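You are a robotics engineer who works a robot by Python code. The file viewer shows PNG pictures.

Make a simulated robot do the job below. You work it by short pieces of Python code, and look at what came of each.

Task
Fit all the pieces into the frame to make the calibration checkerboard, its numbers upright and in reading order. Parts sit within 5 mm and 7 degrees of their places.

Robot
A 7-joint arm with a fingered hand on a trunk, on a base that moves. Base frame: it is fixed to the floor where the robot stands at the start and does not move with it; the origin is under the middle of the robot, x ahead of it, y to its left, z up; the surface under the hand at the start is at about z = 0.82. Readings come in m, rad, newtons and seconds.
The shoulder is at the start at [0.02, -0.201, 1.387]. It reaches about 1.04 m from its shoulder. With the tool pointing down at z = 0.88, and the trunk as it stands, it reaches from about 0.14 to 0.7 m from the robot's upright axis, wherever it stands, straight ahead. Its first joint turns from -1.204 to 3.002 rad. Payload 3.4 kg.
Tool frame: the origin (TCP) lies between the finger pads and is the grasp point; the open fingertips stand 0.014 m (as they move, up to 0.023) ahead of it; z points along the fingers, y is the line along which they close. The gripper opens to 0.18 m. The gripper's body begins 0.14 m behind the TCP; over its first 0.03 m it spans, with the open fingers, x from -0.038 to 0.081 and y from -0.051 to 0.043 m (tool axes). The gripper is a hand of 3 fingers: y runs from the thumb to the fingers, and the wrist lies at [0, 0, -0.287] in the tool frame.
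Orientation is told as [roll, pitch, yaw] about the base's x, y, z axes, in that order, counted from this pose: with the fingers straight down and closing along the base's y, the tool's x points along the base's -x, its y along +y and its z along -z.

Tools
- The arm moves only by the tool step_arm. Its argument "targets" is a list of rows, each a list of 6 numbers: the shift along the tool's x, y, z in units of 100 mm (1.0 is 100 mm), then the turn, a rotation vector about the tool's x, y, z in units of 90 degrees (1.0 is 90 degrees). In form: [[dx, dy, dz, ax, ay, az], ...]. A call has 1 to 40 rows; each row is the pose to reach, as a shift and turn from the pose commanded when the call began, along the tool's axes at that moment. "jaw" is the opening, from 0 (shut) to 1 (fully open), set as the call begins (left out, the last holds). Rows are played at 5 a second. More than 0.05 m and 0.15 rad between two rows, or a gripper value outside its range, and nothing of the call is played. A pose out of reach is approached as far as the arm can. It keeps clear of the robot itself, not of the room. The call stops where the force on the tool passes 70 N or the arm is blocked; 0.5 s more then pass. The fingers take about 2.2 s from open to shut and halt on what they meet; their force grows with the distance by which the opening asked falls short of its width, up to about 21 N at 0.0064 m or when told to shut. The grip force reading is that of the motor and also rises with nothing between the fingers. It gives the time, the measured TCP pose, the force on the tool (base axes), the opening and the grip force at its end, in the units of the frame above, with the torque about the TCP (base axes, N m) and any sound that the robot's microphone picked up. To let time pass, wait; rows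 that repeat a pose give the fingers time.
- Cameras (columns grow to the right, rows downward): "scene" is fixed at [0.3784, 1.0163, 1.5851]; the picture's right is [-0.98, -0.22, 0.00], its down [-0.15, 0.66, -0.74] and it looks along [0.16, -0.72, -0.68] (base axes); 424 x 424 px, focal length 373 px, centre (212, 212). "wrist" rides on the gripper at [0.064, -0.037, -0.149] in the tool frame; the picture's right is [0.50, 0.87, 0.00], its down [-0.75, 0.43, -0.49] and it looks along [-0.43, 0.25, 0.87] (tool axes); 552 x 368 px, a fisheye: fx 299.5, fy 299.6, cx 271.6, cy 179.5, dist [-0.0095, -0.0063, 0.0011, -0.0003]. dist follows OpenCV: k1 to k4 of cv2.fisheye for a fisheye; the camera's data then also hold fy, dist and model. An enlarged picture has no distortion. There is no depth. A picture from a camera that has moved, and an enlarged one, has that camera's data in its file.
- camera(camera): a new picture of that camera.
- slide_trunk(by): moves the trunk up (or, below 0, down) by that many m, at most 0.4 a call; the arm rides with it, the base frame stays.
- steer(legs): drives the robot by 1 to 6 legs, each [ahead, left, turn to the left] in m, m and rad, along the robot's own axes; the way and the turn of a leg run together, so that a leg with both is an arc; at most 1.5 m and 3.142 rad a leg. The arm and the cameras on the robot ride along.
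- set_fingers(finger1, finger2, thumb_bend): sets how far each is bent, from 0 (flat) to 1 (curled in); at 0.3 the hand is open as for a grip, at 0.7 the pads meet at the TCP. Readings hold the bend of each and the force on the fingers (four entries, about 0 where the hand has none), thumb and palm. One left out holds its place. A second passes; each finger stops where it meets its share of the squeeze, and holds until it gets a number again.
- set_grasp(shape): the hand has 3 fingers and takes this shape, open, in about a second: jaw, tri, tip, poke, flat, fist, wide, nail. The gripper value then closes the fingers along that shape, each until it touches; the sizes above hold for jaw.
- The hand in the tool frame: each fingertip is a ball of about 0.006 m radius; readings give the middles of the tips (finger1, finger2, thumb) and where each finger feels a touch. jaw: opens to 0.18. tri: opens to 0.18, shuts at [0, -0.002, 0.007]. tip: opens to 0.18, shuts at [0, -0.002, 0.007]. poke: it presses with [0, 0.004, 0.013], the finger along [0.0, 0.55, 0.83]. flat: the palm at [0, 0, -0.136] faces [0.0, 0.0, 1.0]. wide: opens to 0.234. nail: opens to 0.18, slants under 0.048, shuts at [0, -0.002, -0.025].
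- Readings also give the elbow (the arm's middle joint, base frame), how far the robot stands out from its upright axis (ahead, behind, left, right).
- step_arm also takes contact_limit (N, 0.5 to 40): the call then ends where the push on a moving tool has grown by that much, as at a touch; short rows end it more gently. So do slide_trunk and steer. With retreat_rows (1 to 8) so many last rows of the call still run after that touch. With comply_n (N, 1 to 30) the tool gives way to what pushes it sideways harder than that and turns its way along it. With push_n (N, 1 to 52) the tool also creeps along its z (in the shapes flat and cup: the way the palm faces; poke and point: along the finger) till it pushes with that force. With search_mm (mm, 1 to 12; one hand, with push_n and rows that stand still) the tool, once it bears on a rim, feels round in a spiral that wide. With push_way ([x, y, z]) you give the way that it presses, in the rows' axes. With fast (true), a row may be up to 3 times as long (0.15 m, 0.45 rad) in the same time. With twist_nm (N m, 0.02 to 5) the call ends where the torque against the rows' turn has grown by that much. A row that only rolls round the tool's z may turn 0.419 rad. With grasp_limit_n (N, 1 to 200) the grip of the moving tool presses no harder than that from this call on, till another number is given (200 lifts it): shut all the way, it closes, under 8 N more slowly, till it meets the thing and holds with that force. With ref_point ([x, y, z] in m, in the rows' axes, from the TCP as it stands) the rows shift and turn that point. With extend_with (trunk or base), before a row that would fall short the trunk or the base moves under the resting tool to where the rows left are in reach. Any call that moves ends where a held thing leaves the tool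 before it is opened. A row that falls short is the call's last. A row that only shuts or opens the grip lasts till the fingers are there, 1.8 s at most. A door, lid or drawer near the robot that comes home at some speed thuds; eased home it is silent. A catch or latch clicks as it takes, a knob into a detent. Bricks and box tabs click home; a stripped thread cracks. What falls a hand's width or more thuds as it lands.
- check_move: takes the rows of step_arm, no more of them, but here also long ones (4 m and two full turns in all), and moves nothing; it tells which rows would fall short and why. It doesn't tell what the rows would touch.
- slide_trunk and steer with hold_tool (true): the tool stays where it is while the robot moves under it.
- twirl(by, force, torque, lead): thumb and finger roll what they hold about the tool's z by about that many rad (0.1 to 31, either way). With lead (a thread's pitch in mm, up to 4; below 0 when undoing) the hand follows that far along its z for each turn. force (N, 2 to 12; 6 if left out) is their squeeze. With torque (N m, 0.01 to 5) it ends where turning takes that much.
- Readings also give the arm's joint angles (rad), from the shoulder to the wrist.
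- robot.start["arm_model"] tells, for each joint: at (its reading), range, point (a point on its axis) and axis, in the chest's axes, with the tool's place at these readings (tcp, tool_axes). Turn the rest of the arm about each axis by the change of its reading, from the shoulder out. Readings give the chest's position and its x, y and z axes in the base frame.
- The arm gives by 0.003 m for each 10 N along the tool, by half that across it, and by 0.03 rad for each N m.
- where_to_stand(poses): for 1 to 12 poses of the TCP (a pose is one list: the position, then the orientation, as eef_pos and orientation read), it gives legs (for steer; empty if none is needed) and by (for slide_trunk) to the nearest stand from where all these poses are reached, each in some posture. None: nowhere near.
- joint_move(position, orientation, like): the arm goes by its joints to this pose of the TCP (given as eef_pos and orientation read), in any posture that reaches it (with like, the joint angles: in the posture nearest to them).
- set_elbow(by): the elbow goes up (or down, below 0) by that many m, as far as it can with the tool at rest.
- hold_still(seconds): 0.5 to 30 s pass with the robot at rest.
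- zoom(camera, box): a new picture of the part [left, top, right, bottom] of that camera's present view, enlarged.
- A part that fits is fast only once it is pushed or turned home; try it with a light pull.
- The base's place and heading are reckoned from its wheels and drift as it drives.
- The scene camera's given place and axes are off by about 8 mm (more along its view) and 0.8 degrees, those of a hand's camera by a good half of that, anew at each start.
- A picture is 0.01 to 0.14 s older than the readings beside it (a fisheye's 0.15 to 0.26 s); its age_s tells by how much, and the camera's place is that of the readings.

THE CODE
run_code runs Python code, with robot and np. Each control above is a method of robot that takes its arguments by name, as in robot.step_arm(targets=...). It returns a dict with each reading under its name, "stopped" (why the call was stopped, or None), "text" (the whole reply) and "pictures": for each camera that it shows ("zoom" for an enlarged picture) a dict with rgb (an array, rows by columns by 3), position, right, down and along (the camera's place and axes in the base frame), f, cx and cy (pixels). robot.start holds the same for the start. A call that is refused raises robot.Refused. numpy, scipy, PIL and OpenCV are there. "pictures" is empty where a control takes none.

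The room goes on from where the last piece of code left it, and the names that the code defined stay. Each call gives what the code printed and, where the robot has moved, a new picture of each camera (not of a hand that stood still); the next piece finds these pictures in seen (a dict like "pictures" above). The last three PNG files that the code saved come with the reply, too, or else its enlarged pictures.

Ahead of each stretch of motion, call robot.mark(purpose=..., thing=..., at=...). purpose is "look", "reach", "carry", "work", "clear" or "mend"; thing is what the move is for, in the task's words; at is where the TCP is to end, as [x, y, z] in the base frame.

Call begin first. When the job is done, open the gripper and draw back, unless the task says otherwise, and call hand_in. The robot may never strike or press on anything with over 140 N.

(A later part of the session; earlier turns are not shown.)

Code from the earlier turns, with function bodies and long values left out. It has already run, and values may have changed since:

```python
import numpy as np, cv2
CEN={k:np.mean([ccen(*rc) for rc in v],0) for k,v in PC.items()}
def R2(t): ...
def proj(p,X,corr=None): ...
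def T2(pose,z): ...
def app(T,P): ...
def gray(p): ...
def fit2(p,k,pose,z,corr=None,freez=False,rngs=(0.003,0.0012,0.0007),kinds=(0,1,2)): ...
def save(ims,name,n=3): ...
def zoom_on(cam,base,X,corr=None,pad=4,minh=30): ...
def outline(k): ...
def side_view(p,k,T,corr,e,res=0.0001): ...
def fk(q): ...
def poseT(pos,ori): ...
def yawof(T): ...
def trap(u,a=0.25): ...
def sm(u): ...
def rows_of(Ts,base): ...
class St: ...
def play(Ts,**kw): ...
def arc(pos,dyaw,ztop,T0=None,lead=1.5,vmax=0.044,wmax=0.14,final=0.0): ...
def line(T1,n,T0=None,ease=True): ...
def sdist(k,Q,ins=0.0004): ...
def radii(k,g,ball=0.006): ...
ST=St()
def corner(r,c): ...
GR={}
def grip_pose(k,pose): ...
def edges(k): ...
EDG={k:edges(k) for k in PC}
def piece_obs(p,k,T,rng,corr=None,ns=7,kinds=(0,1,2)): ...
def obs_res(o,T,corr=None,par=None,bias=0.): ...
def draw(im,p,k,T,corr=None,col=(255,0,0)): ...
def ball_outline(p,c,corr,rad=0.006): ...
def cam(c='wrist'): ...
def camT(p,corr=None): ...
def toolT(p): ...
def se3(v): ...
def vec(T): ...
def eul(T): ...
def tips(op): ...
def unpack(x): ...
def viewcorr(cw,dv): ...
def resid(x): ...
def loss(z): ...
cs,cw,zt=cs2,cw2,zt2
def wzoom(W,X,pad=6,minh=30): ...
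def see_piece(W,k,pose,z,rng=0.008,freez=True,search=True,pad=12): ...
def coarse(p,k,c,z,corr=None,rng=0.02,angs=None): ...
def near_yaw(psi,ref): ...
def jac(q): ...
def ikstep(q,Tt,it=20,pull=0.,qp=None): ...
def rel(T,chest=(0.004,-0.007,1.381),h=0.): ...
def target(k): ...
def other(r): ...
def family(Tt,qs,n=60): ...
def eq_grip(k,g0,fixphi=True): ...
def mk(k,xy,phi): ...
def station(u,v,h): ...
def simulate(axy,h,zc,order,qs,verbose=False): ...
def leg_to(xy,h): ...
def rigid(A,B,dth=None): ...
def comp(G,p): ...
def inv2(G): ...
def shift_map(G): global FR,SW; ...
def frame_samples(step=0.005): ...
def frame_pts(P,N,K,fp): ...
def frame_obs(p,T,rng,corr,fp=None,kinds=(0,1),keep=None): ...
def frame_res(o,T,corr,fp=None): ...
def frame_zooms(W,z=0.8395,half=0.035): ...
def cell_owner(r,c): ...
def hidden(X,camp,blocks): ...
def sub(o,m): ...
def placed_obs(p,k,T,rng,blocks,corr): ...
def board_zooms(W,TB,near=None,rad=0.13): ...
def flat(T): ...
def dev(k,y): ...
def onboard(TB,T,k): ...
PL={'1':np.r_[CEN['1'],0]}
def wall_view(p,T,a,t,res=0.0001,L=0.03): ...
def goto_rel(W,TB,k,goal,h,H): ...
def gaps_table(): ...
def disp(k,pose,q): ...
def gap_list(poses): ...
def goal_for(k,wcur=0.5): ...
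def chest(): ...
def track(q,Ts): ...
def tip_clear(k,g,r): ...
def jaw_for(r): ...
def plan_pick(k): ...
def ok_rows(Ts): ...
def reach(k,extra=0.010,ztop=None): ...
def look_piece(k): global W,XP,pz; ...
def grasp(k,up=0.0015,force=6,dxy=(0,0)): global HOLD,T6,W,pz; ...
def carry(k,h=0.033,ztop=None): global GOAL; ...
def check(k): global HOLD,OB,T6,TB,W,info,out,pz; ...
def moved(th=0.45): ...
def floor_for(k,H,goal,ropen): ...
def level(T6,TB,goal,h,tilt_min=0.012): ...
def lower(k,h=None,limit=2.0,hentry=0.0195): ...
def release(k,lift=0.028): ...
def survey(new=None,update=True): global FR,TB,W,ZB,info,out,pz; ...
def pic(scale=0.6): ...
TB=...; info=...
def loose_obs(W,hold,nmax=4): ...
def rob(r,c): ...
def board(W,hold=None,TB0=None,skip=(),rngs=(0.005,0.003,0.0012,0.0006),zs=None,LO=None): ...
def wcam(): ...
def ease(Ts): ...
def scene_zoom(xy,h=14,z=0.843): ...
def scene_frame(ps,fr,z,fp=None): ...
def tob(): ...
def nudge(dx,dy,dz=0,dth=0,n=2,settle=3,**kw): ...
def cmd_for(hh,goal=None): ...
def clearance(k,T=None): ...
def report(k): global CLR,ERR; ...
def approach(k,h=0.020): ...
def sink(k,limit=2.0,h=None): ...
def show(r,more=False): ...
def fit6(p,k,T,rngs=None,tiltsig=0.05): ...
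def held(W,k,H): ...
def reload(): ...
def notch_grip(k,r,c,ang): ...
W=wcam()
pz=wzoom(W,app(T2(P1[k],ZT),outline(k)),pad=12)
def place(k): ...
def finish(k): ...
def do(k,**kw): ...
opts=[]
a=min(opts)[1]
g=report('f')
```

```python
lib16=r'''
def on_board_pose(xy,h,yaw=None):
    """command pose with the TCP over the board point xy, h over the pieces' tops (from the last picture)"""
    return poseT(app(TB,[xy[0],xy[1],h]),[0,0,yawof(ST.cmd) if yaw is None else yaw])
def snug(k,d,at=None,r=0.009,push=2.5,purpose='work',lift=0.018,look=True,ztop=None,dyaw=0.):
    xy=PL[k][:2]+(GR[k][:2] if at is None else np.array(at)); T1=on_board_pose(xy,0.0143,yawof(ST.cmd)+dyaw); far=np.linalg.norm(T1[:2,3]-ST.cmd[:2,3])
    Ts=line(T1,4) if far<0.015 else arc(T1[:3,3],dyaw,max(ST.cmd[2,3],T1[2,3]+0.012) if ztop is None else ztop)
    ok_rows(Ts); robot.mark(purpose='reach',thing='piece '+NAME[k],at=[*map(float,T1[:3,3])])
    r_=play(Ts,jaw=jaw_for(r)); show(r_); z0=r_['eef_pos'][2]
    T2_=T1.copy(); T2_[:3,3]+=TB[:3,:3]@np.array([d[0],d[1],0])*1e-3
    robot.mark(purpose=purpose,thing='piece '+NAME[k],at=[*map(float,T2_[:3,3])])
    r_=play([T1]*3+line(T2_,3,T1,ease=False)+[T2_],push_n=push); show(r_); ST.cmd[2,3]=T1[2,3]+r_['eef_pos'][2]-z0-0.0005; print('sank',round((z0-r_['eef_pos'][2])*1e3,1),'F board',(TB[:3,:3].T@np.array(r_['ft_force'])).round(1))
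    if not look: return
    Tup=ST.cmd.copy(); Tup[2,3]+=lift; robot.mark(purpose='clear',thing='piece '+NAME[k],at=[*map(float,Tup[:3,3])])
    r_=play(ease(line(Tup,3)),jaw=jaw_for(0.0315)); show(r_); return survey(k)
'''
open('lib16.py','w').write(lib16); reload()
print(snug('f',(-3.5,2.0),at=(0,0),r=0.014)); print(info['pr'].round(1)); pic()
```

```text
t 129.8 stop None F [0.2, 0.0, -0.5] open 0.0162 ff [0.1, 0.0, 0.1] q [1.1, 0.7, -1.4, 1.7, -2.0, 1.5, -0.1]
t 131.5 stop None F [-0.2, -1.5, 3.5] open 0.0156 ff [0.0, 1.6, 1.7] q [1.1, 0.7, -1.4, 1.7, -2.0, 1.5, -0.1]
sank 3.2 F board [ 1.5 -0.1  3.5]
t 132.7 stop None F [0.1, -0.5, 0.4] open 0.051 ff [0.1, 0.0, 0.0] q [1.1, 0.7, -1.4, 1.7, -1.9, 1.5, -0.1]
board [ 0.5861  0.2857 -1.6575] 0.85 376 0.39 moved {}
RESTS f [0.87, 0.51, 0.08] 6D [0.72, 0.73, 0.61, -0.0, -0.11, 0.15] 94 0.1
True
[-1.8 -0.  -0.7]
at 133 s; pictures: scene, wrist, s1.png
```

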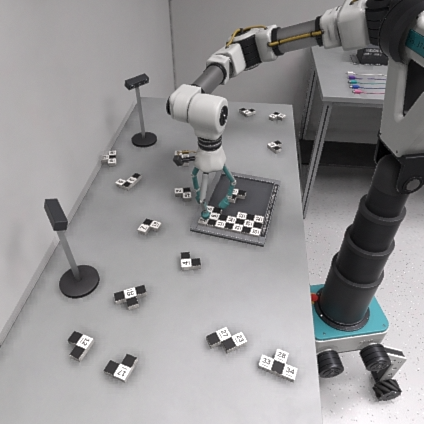

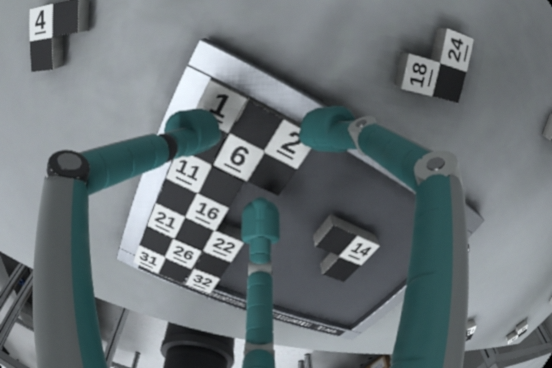

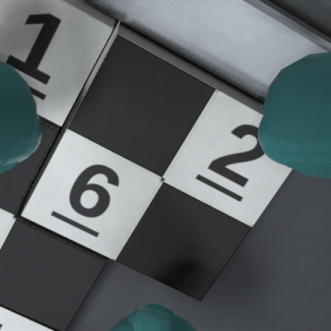

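```python
l16=open('lib16.py').read().replace("T1=on_board_pose(xy,0.0143,","T1=on_board_pose(xy-np.array(d)*0.4e-3,0.0125,").replace("[T1]*3+line(T2_,3,T1,ease=False)+[T2_]","[T1]*2+line(T2_,4,T1,ease=False)+[T2_]")
open('lib16.py','w').write(l16); reload()
print(snug('f',(-9,4.5),at=(0,0),r=0.012,purpose='mend')); print(info['pr'].round(1)); print({k:dev(k,v).tolist() for k,v in PL.items()}); pic()
```

```text
t 134.2 stop None F [-0.7, 0.2, -0.3] open 0.01 ff [0.0, 0.0, 0.0] q [1.1, 0.7, -1.4, 1.7, -2.0, 1.5, -0.1]
t 136.3 stop None F [0.4, 0.3, 2.8] open 0.0126 ff [0.6, 1.1, 0.9] q [1.1, 0.7, -1.4, 1.7, -2.0, 1.5, -0.1]
sank 3.0 F board [-0.3  0.4  2.8]
t 137.6 stop None F [0.0, -0.3, -0.1] open 0.0523 ff [0.0, 0.0, 0.0] q [1.1, 0.7, -1.4, 1.7, -1.9, 1.5, -0.1]
board [ 0.5859  0.2866 -1.6569] 0.8496 382 0.35 moved {'1': [-0.46, 1.14, 0.18], 'f': [-0.31, 1.04, -0.14]}
RESTS f [-0.31, 1.04, -0.14] 6D [-0.45, 1.23, 0.53, 0.03, -0.14, -0.04] 95 0.13
True
[-1.4 -0.5 -0.5]
{'1': [0.0, 0.5, 0.11], 'p': [-0.08, -0.47, 0.71], 'n': [-0.63, -0.4, -0.02], 'r': [0.34, 0.17, -0.39], 'm': [0.34, 0.75, 1.26], 't': [0.14, -0.21, 0.45], 'f': [-0.31, 1.04, -0.14]}
at 138 s; pictures: scene, wrist, s1.png
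```

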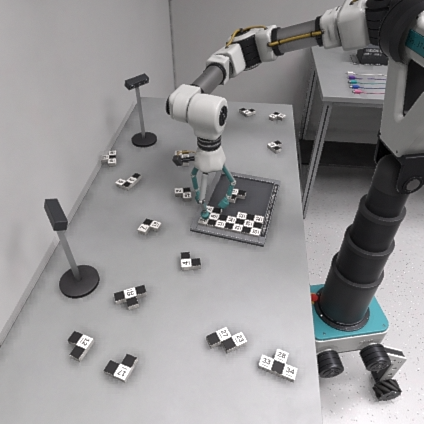

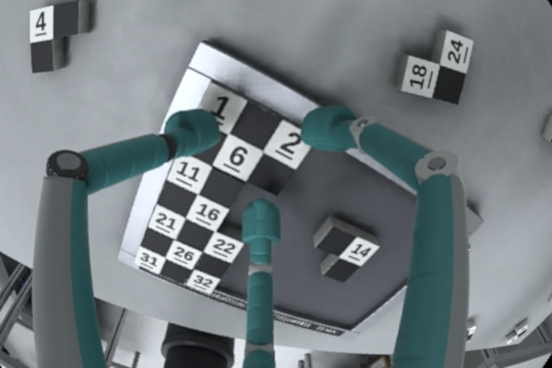

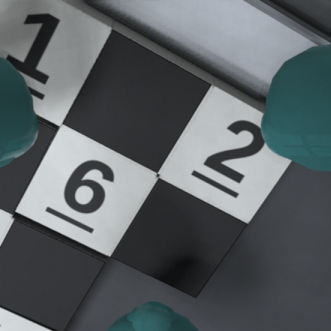

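```python
lib17=r'''
GR0={k:v.copy() for k,v in GR.items()} if 'GR0' not in globals() else GR0
def rot_grip(k,deg):
    g=GR0[k]; N=g[:2]+0.0217*np.array([np.cos(g[2]),np.sin(g[2])]); a=np.radians(deg); GR[k]=np.r_[N+R2(a)@(g[:2]-N),g[2]+a]
def floor_for(k,H,goal,ropen,ball=0.0056):
    Tt=T2(goal,0)@np.linalg.inv(H); best=0.; tp=np.array(ST.r['fingertips']); tp[:,2]=0.007; r0=np.linalg.norm(tp[:,:2],axis=1); u=tips(0.02); u[:,2]=0; u/=np.linalg.norm(u,axis=1)[:,None]
    for s in np.linspace(0,1,5):
        for j in range(3):
            for back in(0,0.003,0.006):     # the slanted finger above the tip
                q=app(Tt,tp[j]+u[j]*(s*(ropen-r0[j])+back*0.7)-[0,0,back*0.7])
                ds=[(float(sdist(a,R2(-PL[a][2])@(q[:2]-PL[a][:2]))),0.) for a in PL]
                ds.append((min(q[0],0.25-q[0],-q[1],q[1]+0.175)+0.001,-HR))
                for d,top in ds:
                    d=max(d-0.0006,0)
                    if d<ball: best=max(best,top+np.sqrt(ball**2-d*d)-q[2]+0.0005)
    return best
def release(k,lift=0.024):
    robot.mark(purpose='clear',thing='piece '+NAME[k],at=[*map(float,ST.cmd[:3,3]+[0,0,lift])]); here=flat(np.linalg.inv(TB)@T6)
    if ST.r['chest position'][2]<ZCH-0.012:
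        r=play([ST.cmd.copy()]*2,jaw=jaw_for(ST.ropen)); dz=lift-ST.hf*0.4
        r=other(robot.slide_trunk(by=float(dz))); ST.cmd[2,3]+=dz
    else:
        Tup=ST.cmd.copy(); Tup[2,3]+=lift-ST.hf*0.4; Tup[:3,:3]=poseT([0,0,0],[0,0,yawof(ST.cmd)])[:3,:3]
        r=play(ease([ST.cmd.copy()]*2+line(Tup,3)),jaw=jaw_for(ST.ropen))
    show(r); PL[k]=here; return survey(k)
'''
open('lib17.py','w').write(lib17); reload(); ZCH=1.32
PL['1']=np.r_[CEN['1']+[-0.0003,0.0009],0.003]; remap(1.0)
print(ST.r['chest position'])
rot_grip('h',6); print(radii('h',GR['h']))
print(do('h')); pic()
```

```text
[0.0923, 0.1697, 1.3226]
[0.0217 0.0228 0.0206]
reach 7/13 turn 46 then 6 margins [1.69, 0.77, 1.12, 0.62, 0.95, 0.45, 1.64] tip clear 0.1004
t 140.7 stop None F [-0.5, -0.4, 0.1] open 0.0537 ff [0.1, 0.0, 0.0] q [1.3, 0.4, -1.4, 1.0, -1.9, 1.4, -1.3]
seen [-1.6  3.6] -0.26 z 0.8404 64 0.23
t 143.7 stop None F [-0.2, -0.1, -0.5] open 0.0302 ff [4.1, 4.8, 5.3] q [1.2, 0.3, -1.4, 0.9, -1.9, 1.4, -1.4]
grip off [ 2.1 -0.7] top below TCP 3.7 tilt 0.3 58 0.18
goal [-0.07  0.8  -0.05] least gap 0.28
t 146.9 stop None F [0.2, -0.8, 0.2] open 0.0298 ff [4.4, 5.1, 7.1] q [1.2, 0.8, -1.4, 1.9, -1.9, 1.5, -1.0]
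slip [-1.0, -0.5, 0.0, -15.6, -11.8, 16.1] held 61 0.22 board [ 0.5844  0.2887 -1.656 ] 0.8494 478 0.37 ON BOARD [0.89, 1.85, 32.68, -0.46, -0.83, 0.53] moved {}
   ERR [0.96, 1.05, 0.58] h 32.68 gaps {'L': (1.9, 'f'), 'R': (-0.72, 'p')} pri [-1.2, -0.7, -0.3] ['i', 'l']
t 148.2 stop None F [0.7, 1.0, -0.2] open 0.0298 ff [4.1, 5.2, 7.2] q [1.1, 0.8, -1.4, 1.9, -1.9, 1.5, -0.9]
slip [0.1, -0.0, -0.1, 0.8, 5.5, -7.7] held 56 0.16 board [ 0.584   0.2878 -1.6564] 0.8494 494 0.39 ON BOARD [-0.84, 1.14, 19.85, -0.14, 0.29, -0.4] moved {}
   ERR [-0.77, 0.34, -0.35] h 19.85 gaps {'L': (0.16, 'f'), 'R': (1.33, 'p')} pri [-1.6, -0.8, -0.7] ['i', 'l']
t 149.1 stop None F [0.6, -1.0, -1.1] open 0.0298 ff [4.1, 5.2, 7.1] q [1.1, 0.8, -1.4, 1.9, -1.9, 1.5, -1.0]
slip [0.0, -0.0, -0.1, -0.1, 0.5, 0.1] held 55 0.13 board [ 0.5842  0.288  -1.6561] 0.8504 482 0.34 ON BOARD [0.15, 0.55, 18.75, -0.19, 0.38, 0.05] moved {}
   ERR [0.22, -0.25, 0.1] h 18.75 gaps {'L': (1.08, 'f'), 'R': (0.31, 'p')} pri [-1.5, -0.8, 0.0] ['i', 'l']
sink to 1.5 t 150.8 stop None F [0.8, -0.1, -0.4] open 0.0299 ff [3.9, 4.9, 7.5] q [1.1, 0.8, -1.3, 1.9, -2.0, 1.5, -1.0]
slip [-0.0, -0.3, -0.3, 2.8, 2.7, -8.2] held 57 0.13 board [ 0.5844  0.2882 -1.6569] 0.8483 483 0.34 ON BOARD [0.3, 0.13, 3.37, -0.11, 0.5, -0.36] moved {}
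   ERR [0.37, -0.67, -0.31] h 3.37 gaps {'L': (1.26, 'f'), 'R': (0.22, 'p')} pri [-1.7, -0.7, 0.1] ['i', 'l']
sink check
at 151 s; pictures: scene, wrist, s1.png
```

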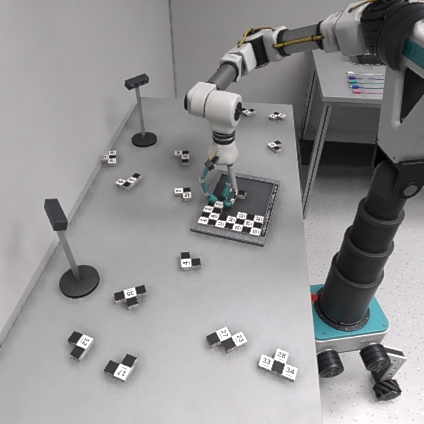

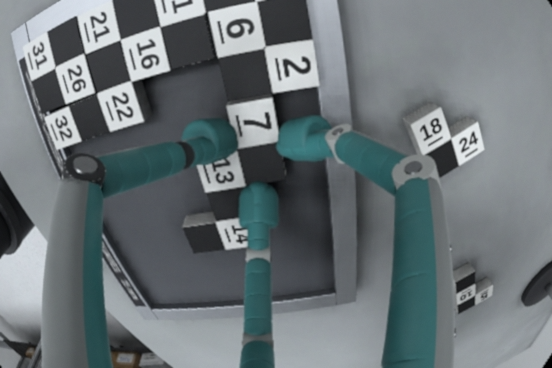

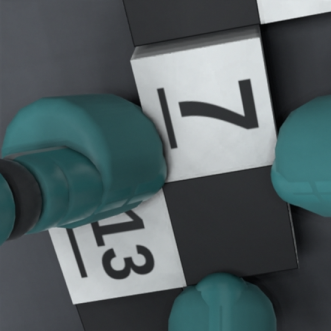

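```python
l13=open('lib13.py').read().replace("OB[2]<hf*1e3+1.5 and np.abs(ERR[:2]).max()<0.9","OB[2]<hf*1e3+2.5 and np.abs(ERR[:2]).max()<1.0"); open('lib13.py','w').write(l13); reload()
print(release('h')); remap(); print(ST.r['chest position']); pic()
```

```text
t 153.1 stop None F [0.8, 0.0, -0.3] open 0.0439 ff [0.1, 0.0, 0.0] q [1.0, 0.8, -1.3, 1.9, -2.0, 1.6, -1.0]
board [ 0.5841  0.2883 -1.6549] 0.8499 500 0.35 moved {'h': [-0.14, 0.09, 0.56]}
RESTS h [-0.14, 0.09, 0.56] 6D [-0.12, 0.06, -0.16, 0.5, -0.24, 0.55] 75 0.13
True
[0.0907, 0.1686, 1.3277]
at 153 s; pictures: scene, wrist, s1.png
```

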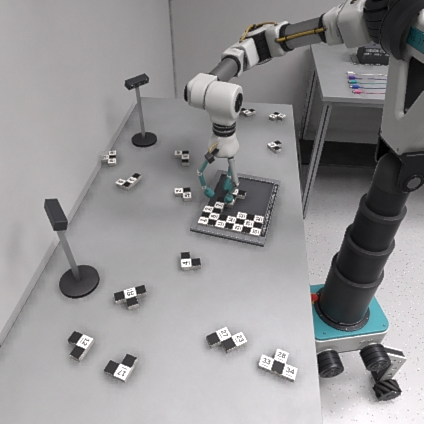

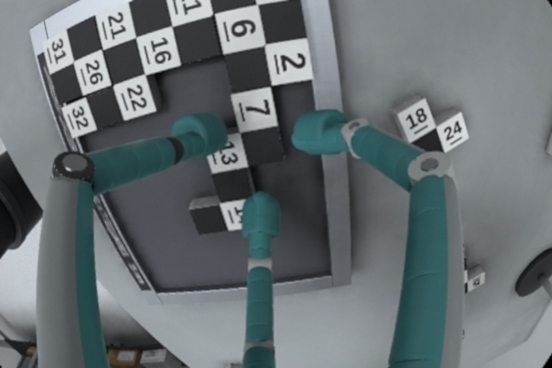

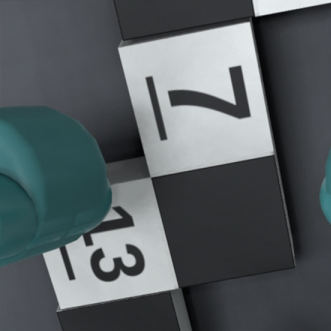

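```python
print(do('l')); pic()
```

```text
reach 5/10 turn -75 then 71 margins [1.95, 1.24, 1.31, 0.54, 0.9, 0.44, 1.85] tip clear 0.1405
t 157.0 stop None F [-0.8, -0.3, -0.6] open 0.0518 ff [0.1, 0.0, 0.1] q [0.9, 1.1, -1.1, 1.4, -1.8, 1.4, -0.5]
seen [-1.9  0.9] 0.03 z 0.8396 79 0.1
t 160.1 stop None F [-1.4, 0.3, 0.6] open 0.0294 ff [5.4, 5.9, 6.1] q [0.9, 1.1, -1.1, 1.4, -1.8, 1.4, -0.5]
grip off [ 1.5 -1.4] top below TCP 1.7 tilt 0.8 76 0.07
goal [0.51 0.3  0.07] least gap 0.04
t 163.9 stop None F [0.1, 0.0, -0.6] open 0.0285 ff [5.1, 6.1, 7.5] q [0.9, 1.1, -1.2, 2.0, -1.9, 1.5, -1.1]
slip [-0.6, -0.4, 0.1, 26.8, 11.8, -18.0] held 78 0.25 board [ 0.585   0.2878 -1.659 ] 0.8503 156 0.19 ON BOARD [0.18, 0.25, 33.07, 1.43, 0.73, -0.91] moved {}
   ERR [-0.33, -0.05, -0.98] h 33.07 gaps {'U': (0.22, 'rim'), 'R': (0.75, 'rim')} pri [-1.0, 1.1, -0.5] ['o']
t 165.3 stop None F [-0.4, 0.4, -0.3] open 0.0286 ff [5.2, 5.7, 7.6] q [0.9, 1.1, -1.2, 1.9, -1.9, 1.5, -1.1]
slip [0.0, -0.0, -0.1, 0.3, -0.2, 0.4] held 77 0.24 board [ 0.5846  0.288  -1.6575] 0.8497 158 0.23 ON BOARD [0.62, 0.36, 20.48, -0.08, -0.21, -0.11] moved {}
   ERR [0.11, 0.06, -0.18] h 20.48 gaps {'U': (0.86, 'rim'), 'R': (0.54, 'rim')} pri [-0.9, 1.0, -0.1] ['o']
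sink to 2.9 t 167.0 stop None F [-1.4, -0.1, -0.1] open 0.0286 ff [5.1, 5.7, 7.7] q [0.8, 1.1, -1.1, 1.9, -1.9, 1.5, -1.2]
slip [0.0, -0.0, -0.0, -2.3, -0.7, 4.4] held 75 0.19 board [ 0.585   0.2879 -1.6598] 0.8499 129 0.32 ON BOARD [0.72, 0.48, 2.38, -0.32, -0.27, 0.18] moved {}
   ERR [0.21, 0.18, 0.11] h 2.38 gaps {'U': (0.79, 'rim'), 'R': (0.35, 'rim')} pri [-0.8, 0.4, 0.4] ['o']
t 169.6 stop None F [-0.2, 0.8, 0.5] open 0.0406 ff [0.1, 0.0, 0.1] q [0.8, 1.1, -1.0, 2.0, -1.9, 1.5, -1.1]
board [ 0.5846  0.2879 -1.6578] 0.8503 179 0.23 moved {}
RESTS l [0.79, 0.6, 0.18] 6D [0.82, 0.58, -0.09, 0.11, -0.4, 0.17] 86 0.19
done
at 170 s; pictures: scene, wrist, s1.png
```

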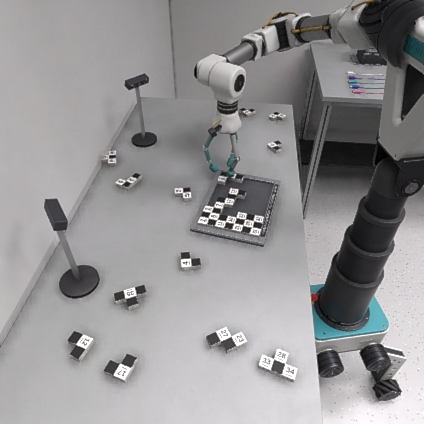

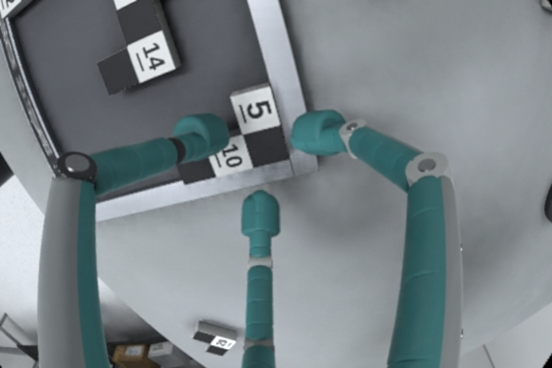

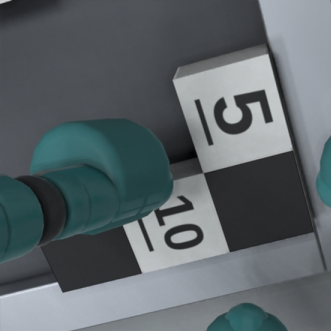

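```python
print(do('g')); pic()
```

```text
reach 4 turn -6 then -24 margins [1.88, 0.57, 1.42, 0.52, 0.71, 0.23, 1.84] tip clear 0.091
t 173.5 stop None F [-1.0, 0.0, 0.3] open 0.051 ff [0.0, 0.0, 0.0] q [1.1, 0.2, -1.2, 1.2, -2.2, 1.7, -0.9]
seen [-0.1  3.1] -0.13 z 0.8401 70 0.33
t 176.9 stop None F [-0.4, -0.1, 0.0] open 0.0298 ff [3.6, 5.3, 4.6] q [1.1, 0.2, -1.2, 1.2, -2.2, 1.6, -0.9]
grip off [ 1.8 -2.1] top below TCP 1.6 tilt 0.9 65 0.11
goal [0.13 0.34 0.  ] least gap 0.04
t 180.2 stop None F [-0.1, -0.3, -1.0] open 0.0303 ff [4.8, 6.6, 5.4] q [0.8, 0.9, -1.0, 1.9, -2.0, 1.7, -0.5]
slip [0.1, -0.2, 0.0, 20.0, -5.2, -14.0] held 61 0.16 board [ 0.5851  0.2873 -1.6567] 0.8498 588 0.23 ON BOARD [-0.27, -0.52, 32.93, 0.98, 0.75, -0.95] moved {}
   ERR [-0.4, -0.86, -0.95] h 32.93 gaps {'U': (1.24, 'rim'), 'R': (1.51, 'l'), 'D': (0.54, 'p')} pri [-0.7, -0.1, -1.3] []
t 181.5 stop None F [-1.2, 0.6, 0.1] open 0.0303 ff [4.8, 6.6, 5.5] q [0.8, 0.9, -1.0, 1.9, -2.0, 1.7, -0.6]
slip [0.0, -0.0, -0.0, -1.7, 2.5, -1.0] held 58 0.17 board [ 0.5849  0.2871 -1.656 ] 0.849 587 0.25 ON BOARD [-0.03, 0.39, 20.82, -0.09, 0.01, 0.07] moved {}
   ERR [-0.16, 0.05, 0.07] h 20.82 gaps {'U': (0.85, 'rim'), 'R': (1.48, 'l'), 'D': (1.29, 'p')} pri [-1.3, -0.2, -0.7] []
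sink to 2.2 t 183.5 stop None F [0.8, 0.7, -0.5] open 0.0303 ff [4.8, 6.7, 5.4] q [0.8, 0.9, -1.0, 1.9, -2.0, 1.6, -0.5]
slip [-0.0, 0.0, 0.1, 0.1, 2.0, -0.3] held 64 0.11 board [ 0.5852  0.2878 -1.6557] 0.8492 521 0.28 ON BOARD [0.63, 0.19, 1.92, -0.03, 0.15, 0.03] moved {}
   ERR [0.5, -0.15, 0.03] h 1.92 gaps {'U': (1.06, 'rim'), 'R': (0.83, 'l'), 'D': (1.1, 'p')} pri [-0.7, -0.6, -0.0] []
t 185.9 stop None F [-0.2, -0.6, -0.7] open 0.0417 ff [0.0, 0.0, 0.0] q [0.9, 0.9, -1.1, 1.9, -2.0, 1.6, -0.5]
board [ 0.585   0.2873 -1.6584] 0.8501 595 0.27 moved {}
RESTS g [0.43, 0.28, -0.13] 6D [0.51, 0.19, -0.27, -0.02, -0.41, -0.1] 58 0.12
done
at 186 s; pictures: scene, wrist, s1.png
```

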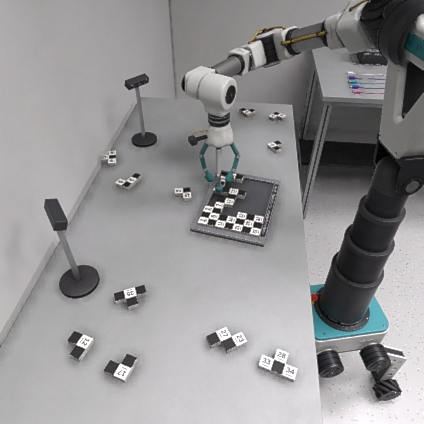

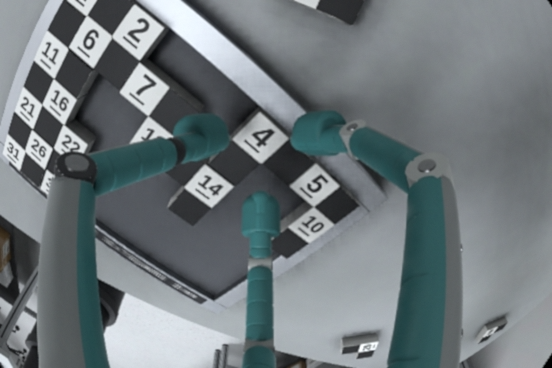

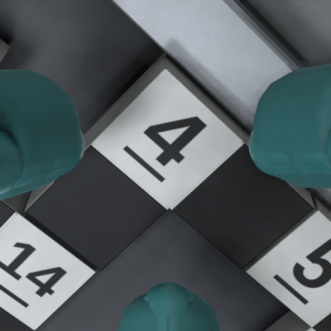

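```python
print(do('s')); pic()
```

```text
reach 9 turn -67 then -52 margins [1.52, 0.65, 1.19, 0.44, 0.81, 0.26, 1.49] tip clear 0.0508
t 190.4 stop None F [0.4, -0.1, 0.8] open 0.0515 ff [0.0, 0.1, 0.0] q [0.6, 1.9, -1.4, 1.5, -1.1, 0.8, -0.8]
seen [-3.   2.2] -0.24 z 0.8413 65 0.16
t 193.9 stop None F [-0.8, 0.6, -0.4] open 0.029 ff [6.2, 5.8, 5.8] q [0.6, 1.8, -1.4, 1.4, -1.1, 0.8, -0.8]
grip off [-1.9  0.4] top below TCP 1.6 tilt 0.4 53 0.07
goal [ 0.44 -0.02 -0.24] least gap 0.04
t 198.6 stop None F [0.3, 1.3, -0.7] open 0.0288 ff [7.5, 5.4, 5.5] q [0.7, 1.0, -0.9, 2.0, -2.0, 1.7, 1.6]
slip [-0.0, -0.3, -0.4, 8.6, -6.1, 10.0] held 51 0.05 board [ 0.583   0.2843 -1.6578] 0.8499 657 0.3 ON BOARD [-2.87, 1.23, 32.44, 0.68, 0.46, 0.4] moved {}
   ERR [-3.31, 1.25, 0.64] h 32.44 gaps {'U': (-0.45, 'g'), 'L': (-2.81, 'g'), 'R': (4.49, 'l')} pri [-0.6, -0.5, -0.5] []
t 199.9 stop None F [0.1, -0.4, 0.1] open 0.0291 ff [7.9, 5.9, 4.9] q [0.7, 1.0, -0.9, 2.0, -2.0, 1.7, 1.6]
slip [0.3, -0.1, 0.3, 1.2, 1.7, 9.2] held 43 0.1 board [ 0.5826  0.285  -1.6555] 0.8504 671 0.3 ON BOARD [1.15, -0.21, 20.24, -0.28, -0.13, 0.12] moved {}
   ERR [0.71, -0.19, 0.36] h 20.24 gaps {'U': (1.2, 'g'), 'L': (1.43, 'g'), 'R': (0.36, 'l')} pri [-0.0, 0.5, -0.9] []
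sink to 11.7 t 201.1 stop None F [0.0, -0.7, -0.9] open 0.0294 ff [7.8, 5.9, 4.8] q [0.6, 0.9, -0.8, 2.0, -2.1, 1.7, 1.5]
slip [-0.0, 0.0, 0.0, -1.1, 6.0, -3.0] held 43 0.09 board [ 0.5831  0.2843 -1.6567] 0.848 669 0.31 ON BOARD [0.62, -0.52, 13.27, -0.35, 0.46, 0.01] moved {}
   ERR [0.18, -0.5, 0.25] h 13.27 gaps {'U': (1.53, 'g'), 'L': (0.82, 'g'), 'R': (0.98, 'l')} pri [-0.8, -1.5, 0.8] []
t 203.7 stop None F [-0.7, 0.1, 0.6] open 0.04 ff [0.0, 0.0, 0.0] q [0.7, 1.0, -0.8, 2.0, -2.0, 1.7, 1.6]
board [ 0.5835  0.2848 -1.6586] 0.8506 678 0.31 moved {'s': [1.63, 0.87, -0.23]}
RESTS s [1.63, 0.87, -0.23] 6D [2.4, 1.21, 2.07, -1.07, -1.58, 0.39] 37 0.13
release check
at 204 s; pictures: scene, wrist, s1.png
```

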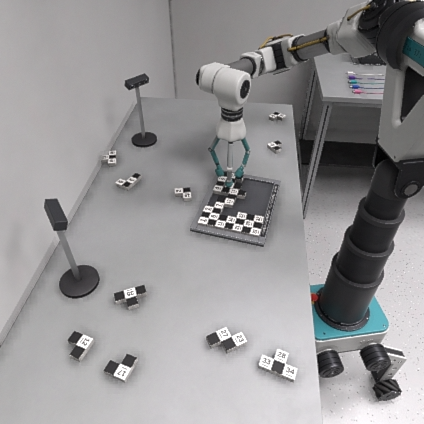

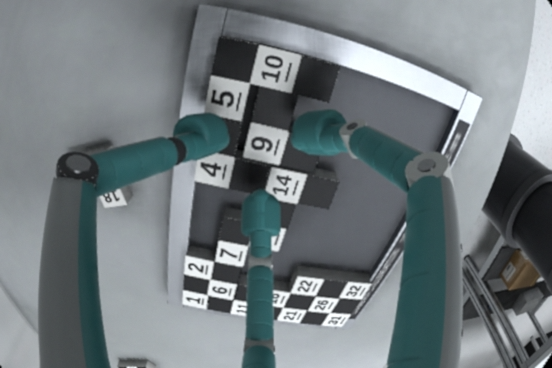

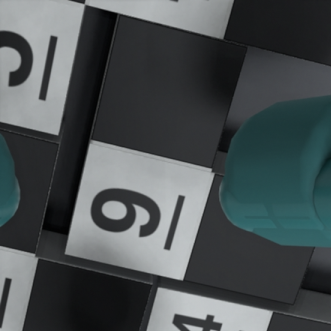

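```python
lib18=r'''
def locate(k,p,rng=0.010):
    y=PL[k]; Tw=TB@T2(y,0); ps,mx=coarse(p,k,flat(Tw),Tw[2,3],cw,rng=rng,angs=np.degrees(flat(Tw)[2])+np.arange(-7.5,8,1.5))
    return comp(inv2(flat(TB)),ps),mx
def fit_placed(p,k,y,free6=False):
    v=np.zeros(6); T=TB@T2(y,0)
    for rng in(0.002,0.001,0.0006):
        o=placed_obs(p,k,T@se3(v),rng,[],cw)
        if len(o['P'])<10: return T,o,9.
        sig=np.array([1,1,0.004,0.05,0.05,1]) if free6 else np.array([1,1,1e-5,1e-4,1e-4,1])
        s=least_squares(lambda u:np.r_[rob(obs_res(o,T@se3(u),cw,bias=0.27),max(0.5,rng*700)),u/sig*0.4],v,x_scale=[1e-3,1e-3,1e-3,.03,.03,.03]); v=s.x
    return T@se3(v),o,float(np.median(np.abs(obs_res(o,T@se3(v),cw,bias=0.27)))*1.48)
def survey(new=None,update=True):
    global W,TB,out,info,FR,ZB,pz
    W=wcam(); TB,out,info=board(W,None,skip=(new,) if new else ()); good=True
    if new: out.pop(new,None)
    print('board',flat(TB).round(4),TB[2,3].round(4),info['n'],round(info['e'],2),'moved',moved())
    if new:
        pz=wzoom(W,app(TB@T2(PL[new],0),outline(new)),pad=14); y,mx=locate(new,pz)
        Tn,o,e=fit_placed(pz,new,y); y=flat(np.linalg.inv(TB)@Tn); T6n,o6,e6=fit_placed(pz,new,y,True); ob=onboard(TB,T6n,new)
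        print('RESTS',new,dev(new,y).tolist(),len(o['P']),round(e,2),'6D',ob.tolist(),round(e6,2),'match',round(mx,2))
        good=e<0.9 and len(o['P'])>=14 and abs(ob[2])<1.3 and np.hypot(ob[3],ob[4])<2.0
        if e<1.5: PL[new]=y
    if update:
        for a,v in out.items():
            if a not in(new,'1') and v[1]>=7 and v[2]<0.9 and np.linalg.norm(app(TB,np.r_[PL[a][:2],0])-W['position'])<0.23:
                PL[a]=PL[a]+(v[0]-PL[a])*(0.8 if (np.abs(v[0]-PL[a])*[1e3,1e3,30]).max()>0.4 else 0.3)
    VIEWS.append((W,info['zs'],TB,None,dict(PL))); return good
def plan_view(half=(0.14,0.10),res=0.0003,p=None):
    p=wzoom(W,app(TB,[[0,0,0],[.25,0,0],[.25,-.175,0],[0,-.175,0]])) if p is None else p
    gx=np.arange(-half[0],half[0],res)+0.125; gy=-np.arange(-half[1],half[1],res)-0.0875; X,Y=np.meshgrid(gx,gy)
    uv=proj(p,app(TB,np.stack([X,Y],-1)),cw).astype(np.float32); return cv2.remap(p['rgb'],uv[...,0],uv[...,1],cv2.INTER_CUBIC)
'''
open('lib18.py','w').write(lib18); reload()
print(survey('s',update=False))
save([draw(pz['rgb'].copy(),pz,'s',TB@T2(PL['s'],0),cw),scene_zoom(app(TB,PL['s'][:2]),18)['rgb']],'s1.png')
```

```text
board [ 0.5835  0.2848 -1.6586] 0.8506 684 0.31 moved {}
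RESTS s [1.6, -4.88, -0.18] 24 0.02 6D [1.63, -4.86, 0.12, -0.08, 0.01, -0.19] 0.03 match 0.53
True
at 204 s; pictures: s1.png
```

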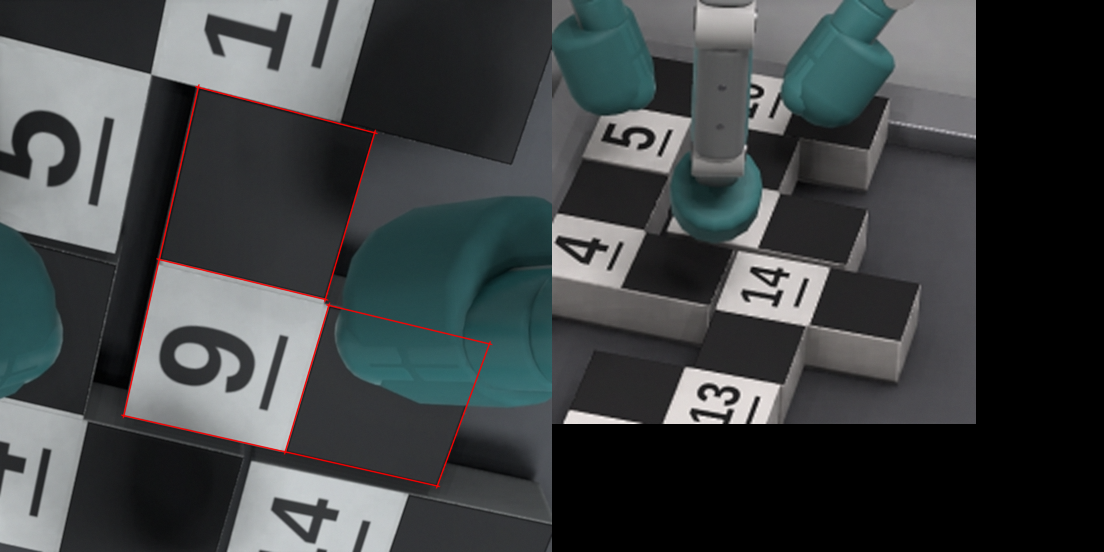

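```python
print(snug('s',(-2.5,11),purpose='mend')); remap(); print({k:dev(k,v).tolist() for k,v in PL.items()}); pic()
```

```text
t 205.0 stop None F [0.6, 0.1, 0.0] open 0.0066 ff [0.0, 0.1, 0.1] q [0.6, 1.0, -0.8, 2.0, -2.1, 1.7, 1.6]
t 206.9 stop None F [-1.5, -0.2, 3.8] open 0.006 ff [2.7, 1.5, 0.0] q [0.6, 1.0, -0.8, 2.0, -2.1, 1.7, 1.5]
sank 4.4 F board [ 0.3 -1.5  3.8]
t 208.2 stop None F [0.6, 0.4, 0.0] open 0.051 ff [0.0, 0.0, 0.1] q [0.7, 1.0, -0.8, 2.0, -2.0, 1.7, 1.6]
board [ 0.5835  0.2848 -1.6581] 0.8489 691 0.32 moved {}
RESTS s [1.07, -2.47, 0.11] 30 0.07 6D [1.14, -2.44, 0.2, -0.01, 0.04, 0.1] 0.03 match 0.61
True
{'1': [-0.3, 0.9, 0.17], 'p': [-0.24, -0.45, 0.71], 'n': [-0.66, -0.39, -0.02], 'r': [0.35, 0.17, -0.41], 'm': [0.33, 0.74, 1.22], 't': [0.16, -0.2, 0.47], 'f': [-0.34, 1.02, -0.15], 'h': [-0.13, 0.1, 0.57], 'l': [0.87, 0.61, 0.12], 'g': [0.3, 0.28, -0.48], 's': [1.07, -2.47, 0.11]}
at 208 s; pictures: scene, wrist, s1.png
```

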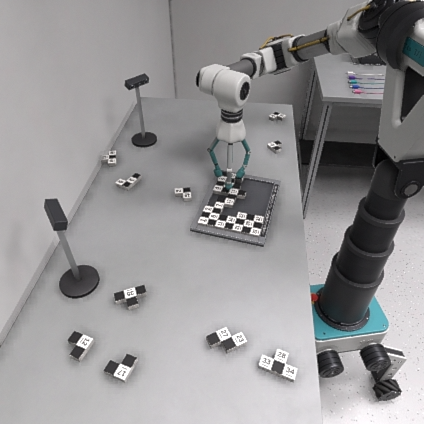

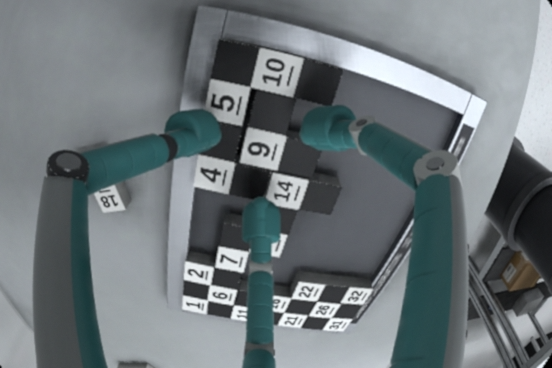

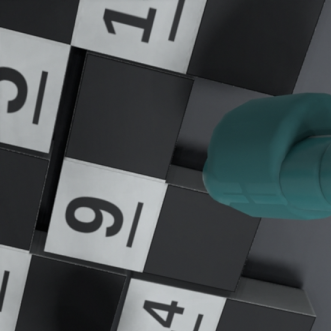

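```python
lib19=r'''
def thumb_dir(): return wrap(yawof(ST.cmd)-np.pi/2-flat(TB)[2])
def turn_for(ang): return float(near_yaw(np.radians(ang),thumb_dir())-thumb_dir())
def dip(xy,dyaw,thing,h=0.003,purpose='reach',ztop=None):
    T1=on_board_pose(xy,h,yawof(ST.cmd)+dyaw); Ts=arc(T1[:3,3],dyaw,max(ST.cmd[2,3],TB[2,3]+0.024) if ztop is None else ztop); ok_rows(Ts)
    robot.mark(purpose=purpose,thing=thing,at=[*map(float,T1[:3,3])]); r=play(Ts+[Ts[-1]],jaw=0.02); show(r); return r
def shove(d,thing,limit=2.0,purpose='work',pre=()):
    Ts=[]; T0=ST.cmd
    for dd in list(pre)+[d]:
        T1=T0.copy(); T1[:3,3]+=TB[:3,:3]@np.array([dd[0],dd[1],0])*1e-3; Ts+=line(T1,max(1,int(np.ceil(np.hypot(*dd)/(4 if dd is d else 10)))),T0,ease=False); T0=T1
    c0=ST.cmd.copy(); e0=np.array(ST.r['eef_pos']); robot.mark(purpose=purpose,thing=thing,at=[*map(float,T0[:3,3])])
    r=play(Ts+[Ts[-1]],contact_limit=limit); show(r); mv=np.array(r['eef_pos'])-e0
    if r['stopped']: ST.cmd=c0; ST.cmd[:2,3]+=mv[:2]
    print('went',(TB[:3,:3].T@mv*1e3).round(1),'F board',(TB[:3,:3].T@np.array(r['ft_force'])).round(1)); return r
def peek(keys):
    global W,TB,out,info
    W=wcam(); TB,out,info=board(W,None,skip=tuple(keys)); print('tool',((np.linalg.inv(TB)@W['tool'])[:3,3]*1e3).round(1),'board',flat(TB).round(4),round(info['e'],2))
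    for k in keys:
        p=wzoom(W,app(TB@T2(PL[k],0),outline(k)),pad=12); y,mx=locate(k,p,0.006); Tn,o,e=fit_placed(p,k,y); nx=int((np.abs(o['N'][:,0])>.5).sum())
        y=flat(np.linalg.inv(TB)@Tn); print('  ',k,dev(k,y).tolist(),nx,len(o['P'])-nx,round(e,2))
        if e<0.8 and min(nx,len(o['P'])-nx)>=4: PL[k]=y
    print('   others',{a:v for a,v in moved().items() if a not in keys})
'''
open('lib19.py','w').write(lib19); reload()
print(np.degrees(thumb_dir()))
r=dip((0.195,-0.101),turn_for(90),'piece 9',purpose='mend')
if abs(r['ft_force'][2])<2: shove((0,14),'piece 9',purpose='mend')
peek(['s','g','l','p']); save([plan_view()],'s1.png')
```

```text
73.5646940903535
t 210.4 stop None F [-0.5, -1.0, 0.1] open 0.0052 ff [0.0, 0.0, 0.0] q [0.6, 1.0, -0.9, 2.2, -2.1, 1.7, 1.4]
t 212.8 stop stopped in row 5: the force on the tool changed by as much as was asked; the commanded pose now lies on the row's line, as far along as the tool got F [-2.6, 1.3, 1.0] open 0.0046 ff [0.1, 0.0, 2.3] q [0.6, 1.0, -0.9, 2.1, -2.1, 1.7, 1.4]
went [-0.1 13.1  0.3] F board [-1.1 -2.7  1. ]
tool [193.6 -88.1   3.5] board [ 0.5839  0.2834 -1.6596] 0.32
   s [1.21, 1.7, 0.09] 12 17 0.14
   g [0.12, 0.91, 0.08] 13 24 0.12
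   l [0.82, 0.86, -0.04] 40 45 0.45
   p [-0.4, -0.44, 0.56] 20 20 0.31
   others {}
at 213 s; pictures: scene, wrist, s1.png
```

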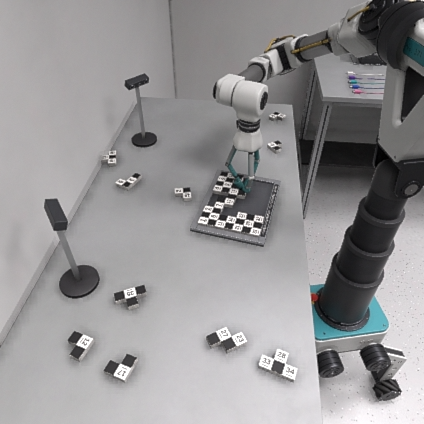

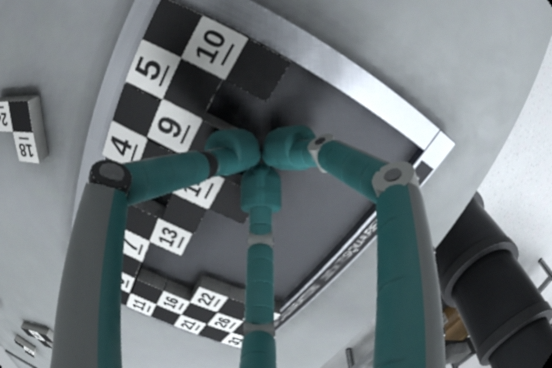

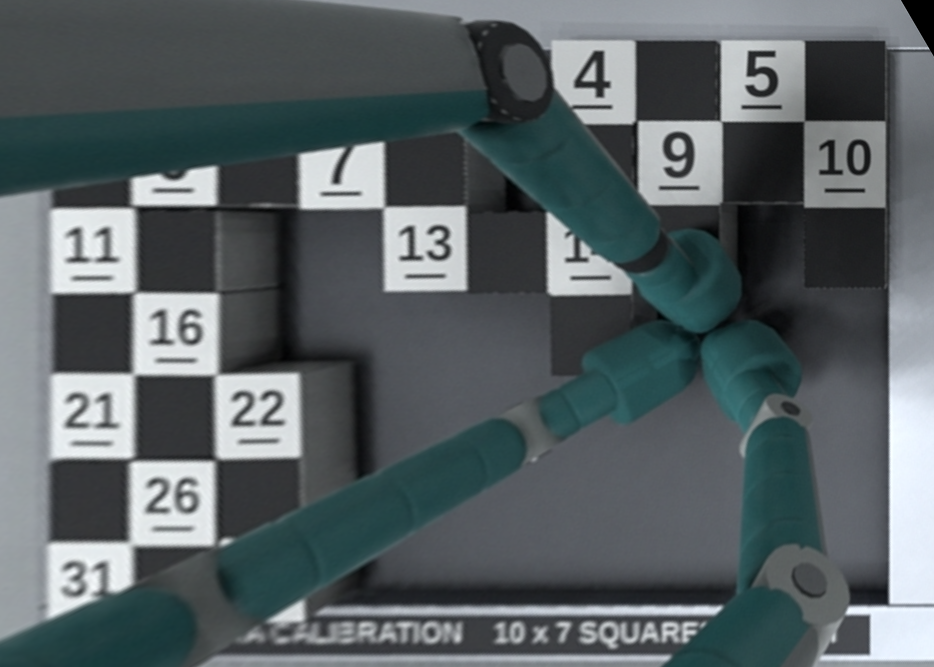

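```python
l10=open('lib10.py').read().replace("GAP=0.00072; RIMGAP=0.00126","GAP=0.00075; RIMGAP=0.00105"); open('lib10.py','w').write(l10); reload()
def tool_xy(): return (np.linalg.inv(TB)@W['tool'])[:3,3]*1e3
def rel_pose(d,T0=None):
    T1=(ST.cmd if T0 is None else T0).copy(); T1[:3,3]+=TB[:3,:3]@np.array(list(d)+[0]*(3-len(d)))*1e-3; return T1
c=tool_xy(); T0=ST.cmd.copy()
P=lambda x,y:rel_pose([x-c[0],y-c[1]],T0)
robot.mark(purpose='mend',thing='piece 9',at=[*map(float,P(205,-80)[:3,3])])
r=play([P(198,-93),P(207,-93),P(212,-91)]); show(r)
r=play([P(212,-87),P(212,-83),P(211,-81),P(209,-80),P(207,-80),P(205.5,-80),P(205.5,-80),P(205.5,-80),P(205.5,-80)],jaw=jaw_for(0.021)); show(r)
peek(['s','g','p']); print((app(np.linalg.inv(TB)@W['tool'],ST.r['fingertips'])*1e3).round(1))
pz=wzoom(W,app(TB,[[0.17,-0.02,0],[0.25,-0.02,0],[0.25,-0.1,0],[0.17,-0.1,0]])); pic(1.0)
```

```text
t 213.9 stop None F [0.3, 0.0, 0.0] open 0.0053 ff [0.1, 0.0, 0.1] q [0.6, 1.0, -0.9, 2.2, -2.1, 1.6, 1.4]
t 215.8 stop None F [-0.4, -0.4, -0.1] open 0.0301 ff [0.0, 0.0, 0.0] q [0.6, 1.0, -0.9, 2.1, -2.1, 1.6, 1.3]
tool [206.4 -80.    3. ] board [ 0.5837  0.2844 -1.6583] 0.29
   s [1.29, 0.7, -1.41] 6 2 9.0
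   g [-0.03, 0.93, -0.04] 9 11 0.12
   p [-0.41, -0.45, 0.64] 19 26 0.29
   others {}
[[223.8 -90.8  -4.1]
 [188.  -91.2  -4.4]
 [206.7 -59.5  -3.8]]
at 216 s; pictures: scene, wrist, s1.png
```

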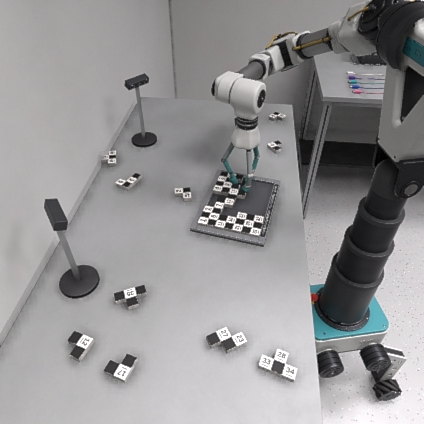

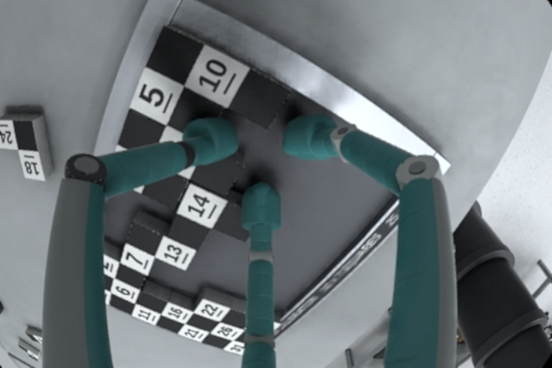

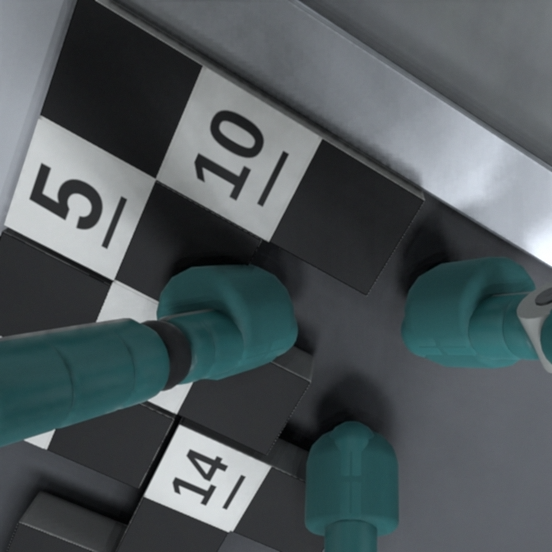

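```python
def plan_crop(p,x0,x1,y0,y1,res=0.0001,gain=1.8,keys=()):
    gx=np.arange(x0,x1,res); gy=np.arange(y1,y0,-res); X,Y=np.meshgrid(gx,gy)
    uv=proj(p,app(TB,np.stack([X,Y],-1)),cw).astype(np.float32); im=np.clip(cv2.remap(p['rgb'],uv[...,0],uv[...,1],cv2.INTER_CUBIC)*gain,0,255).astype(np.uint8)
    for k in keys:
        for a,b,n,kind in EDG[k]:
            q=app(T2(PL[k],0),np.array([a,b])-n*0.00036)
            for s_ in(0.1,0.3,0.5,0.7,0.9):
                u=q[0]+(q[1]-q[0])*s_; cv2.circle(im,(int(round((u[0]-x0)/res)),int(round((y1-u[1])/res))),1,(255,0,0),-1)
    return im
p_=wzoom(W,app(TB,[[0.165,-0.02,0],[0.235,-0.02,0],[0.235,-0.085,0],[0.165,-0.085,0]]),pad=0)
save([plan_crop(p_,0.16,0.24,-0.085,-0.015,keys='sl')],'s1.png')
```

```text
at 216 s; pictures: s1.png
```

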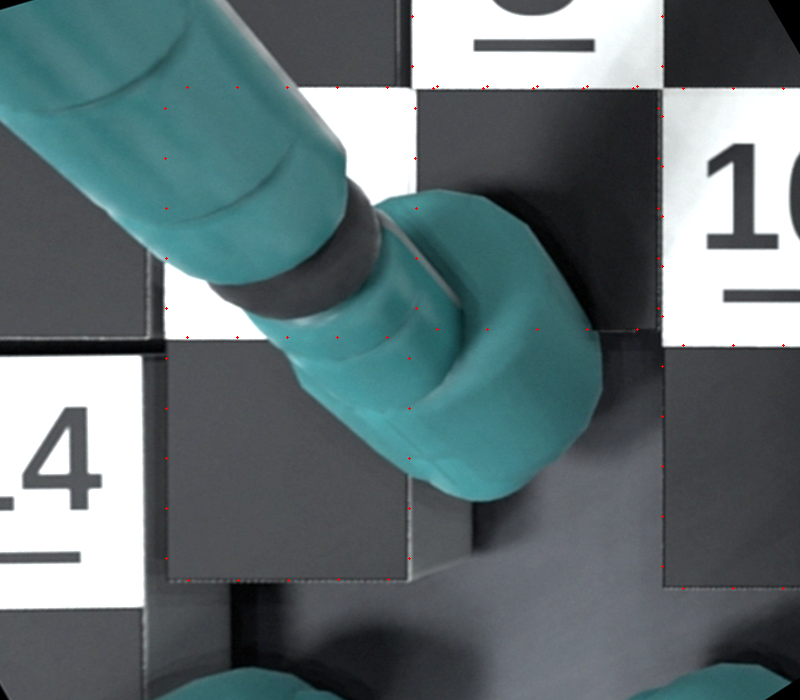

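```python
robot.mark(purpose='mend',thing='piece 9',at=[*map(float,rel_pose([-2.6,0])[:3,3])])
nudge(-2.6,0.3,0,0,n=2,settle=3); peek(['g','p'])
p_=wzoom(W,app(TB,[[0.165,-0.02,0],[0.235,-0.02,0],[0.235,-0.085,0],[0.165,-0.085,0]]),pad=0)
save([plan_crop(p_,0.16,0.24,-0.085,-0.015,keys='sl')],'s1.png')
```

```text
t 216.9 stop None F [-0.4, 0.0, -0.7] open 0.0301 ff [0.0, 0.0, 0.3] q [0.6, 1.0, -0.9, 2.1, -2.1, 1.6, 1.3]
mean F board [ 0.11 -0.37  0.44]
tool [203.2 -79.3   2.8] board [ 0.5829  0.284  -1.6566] 0.3
   g [-0.07, 0.94, -0.22] 10 11 0.17
   p [-0.44, -0.5, 0.63] 19 20 0.34
   others {}
at 217 s; pictures: scene, wrist, s1.png
```

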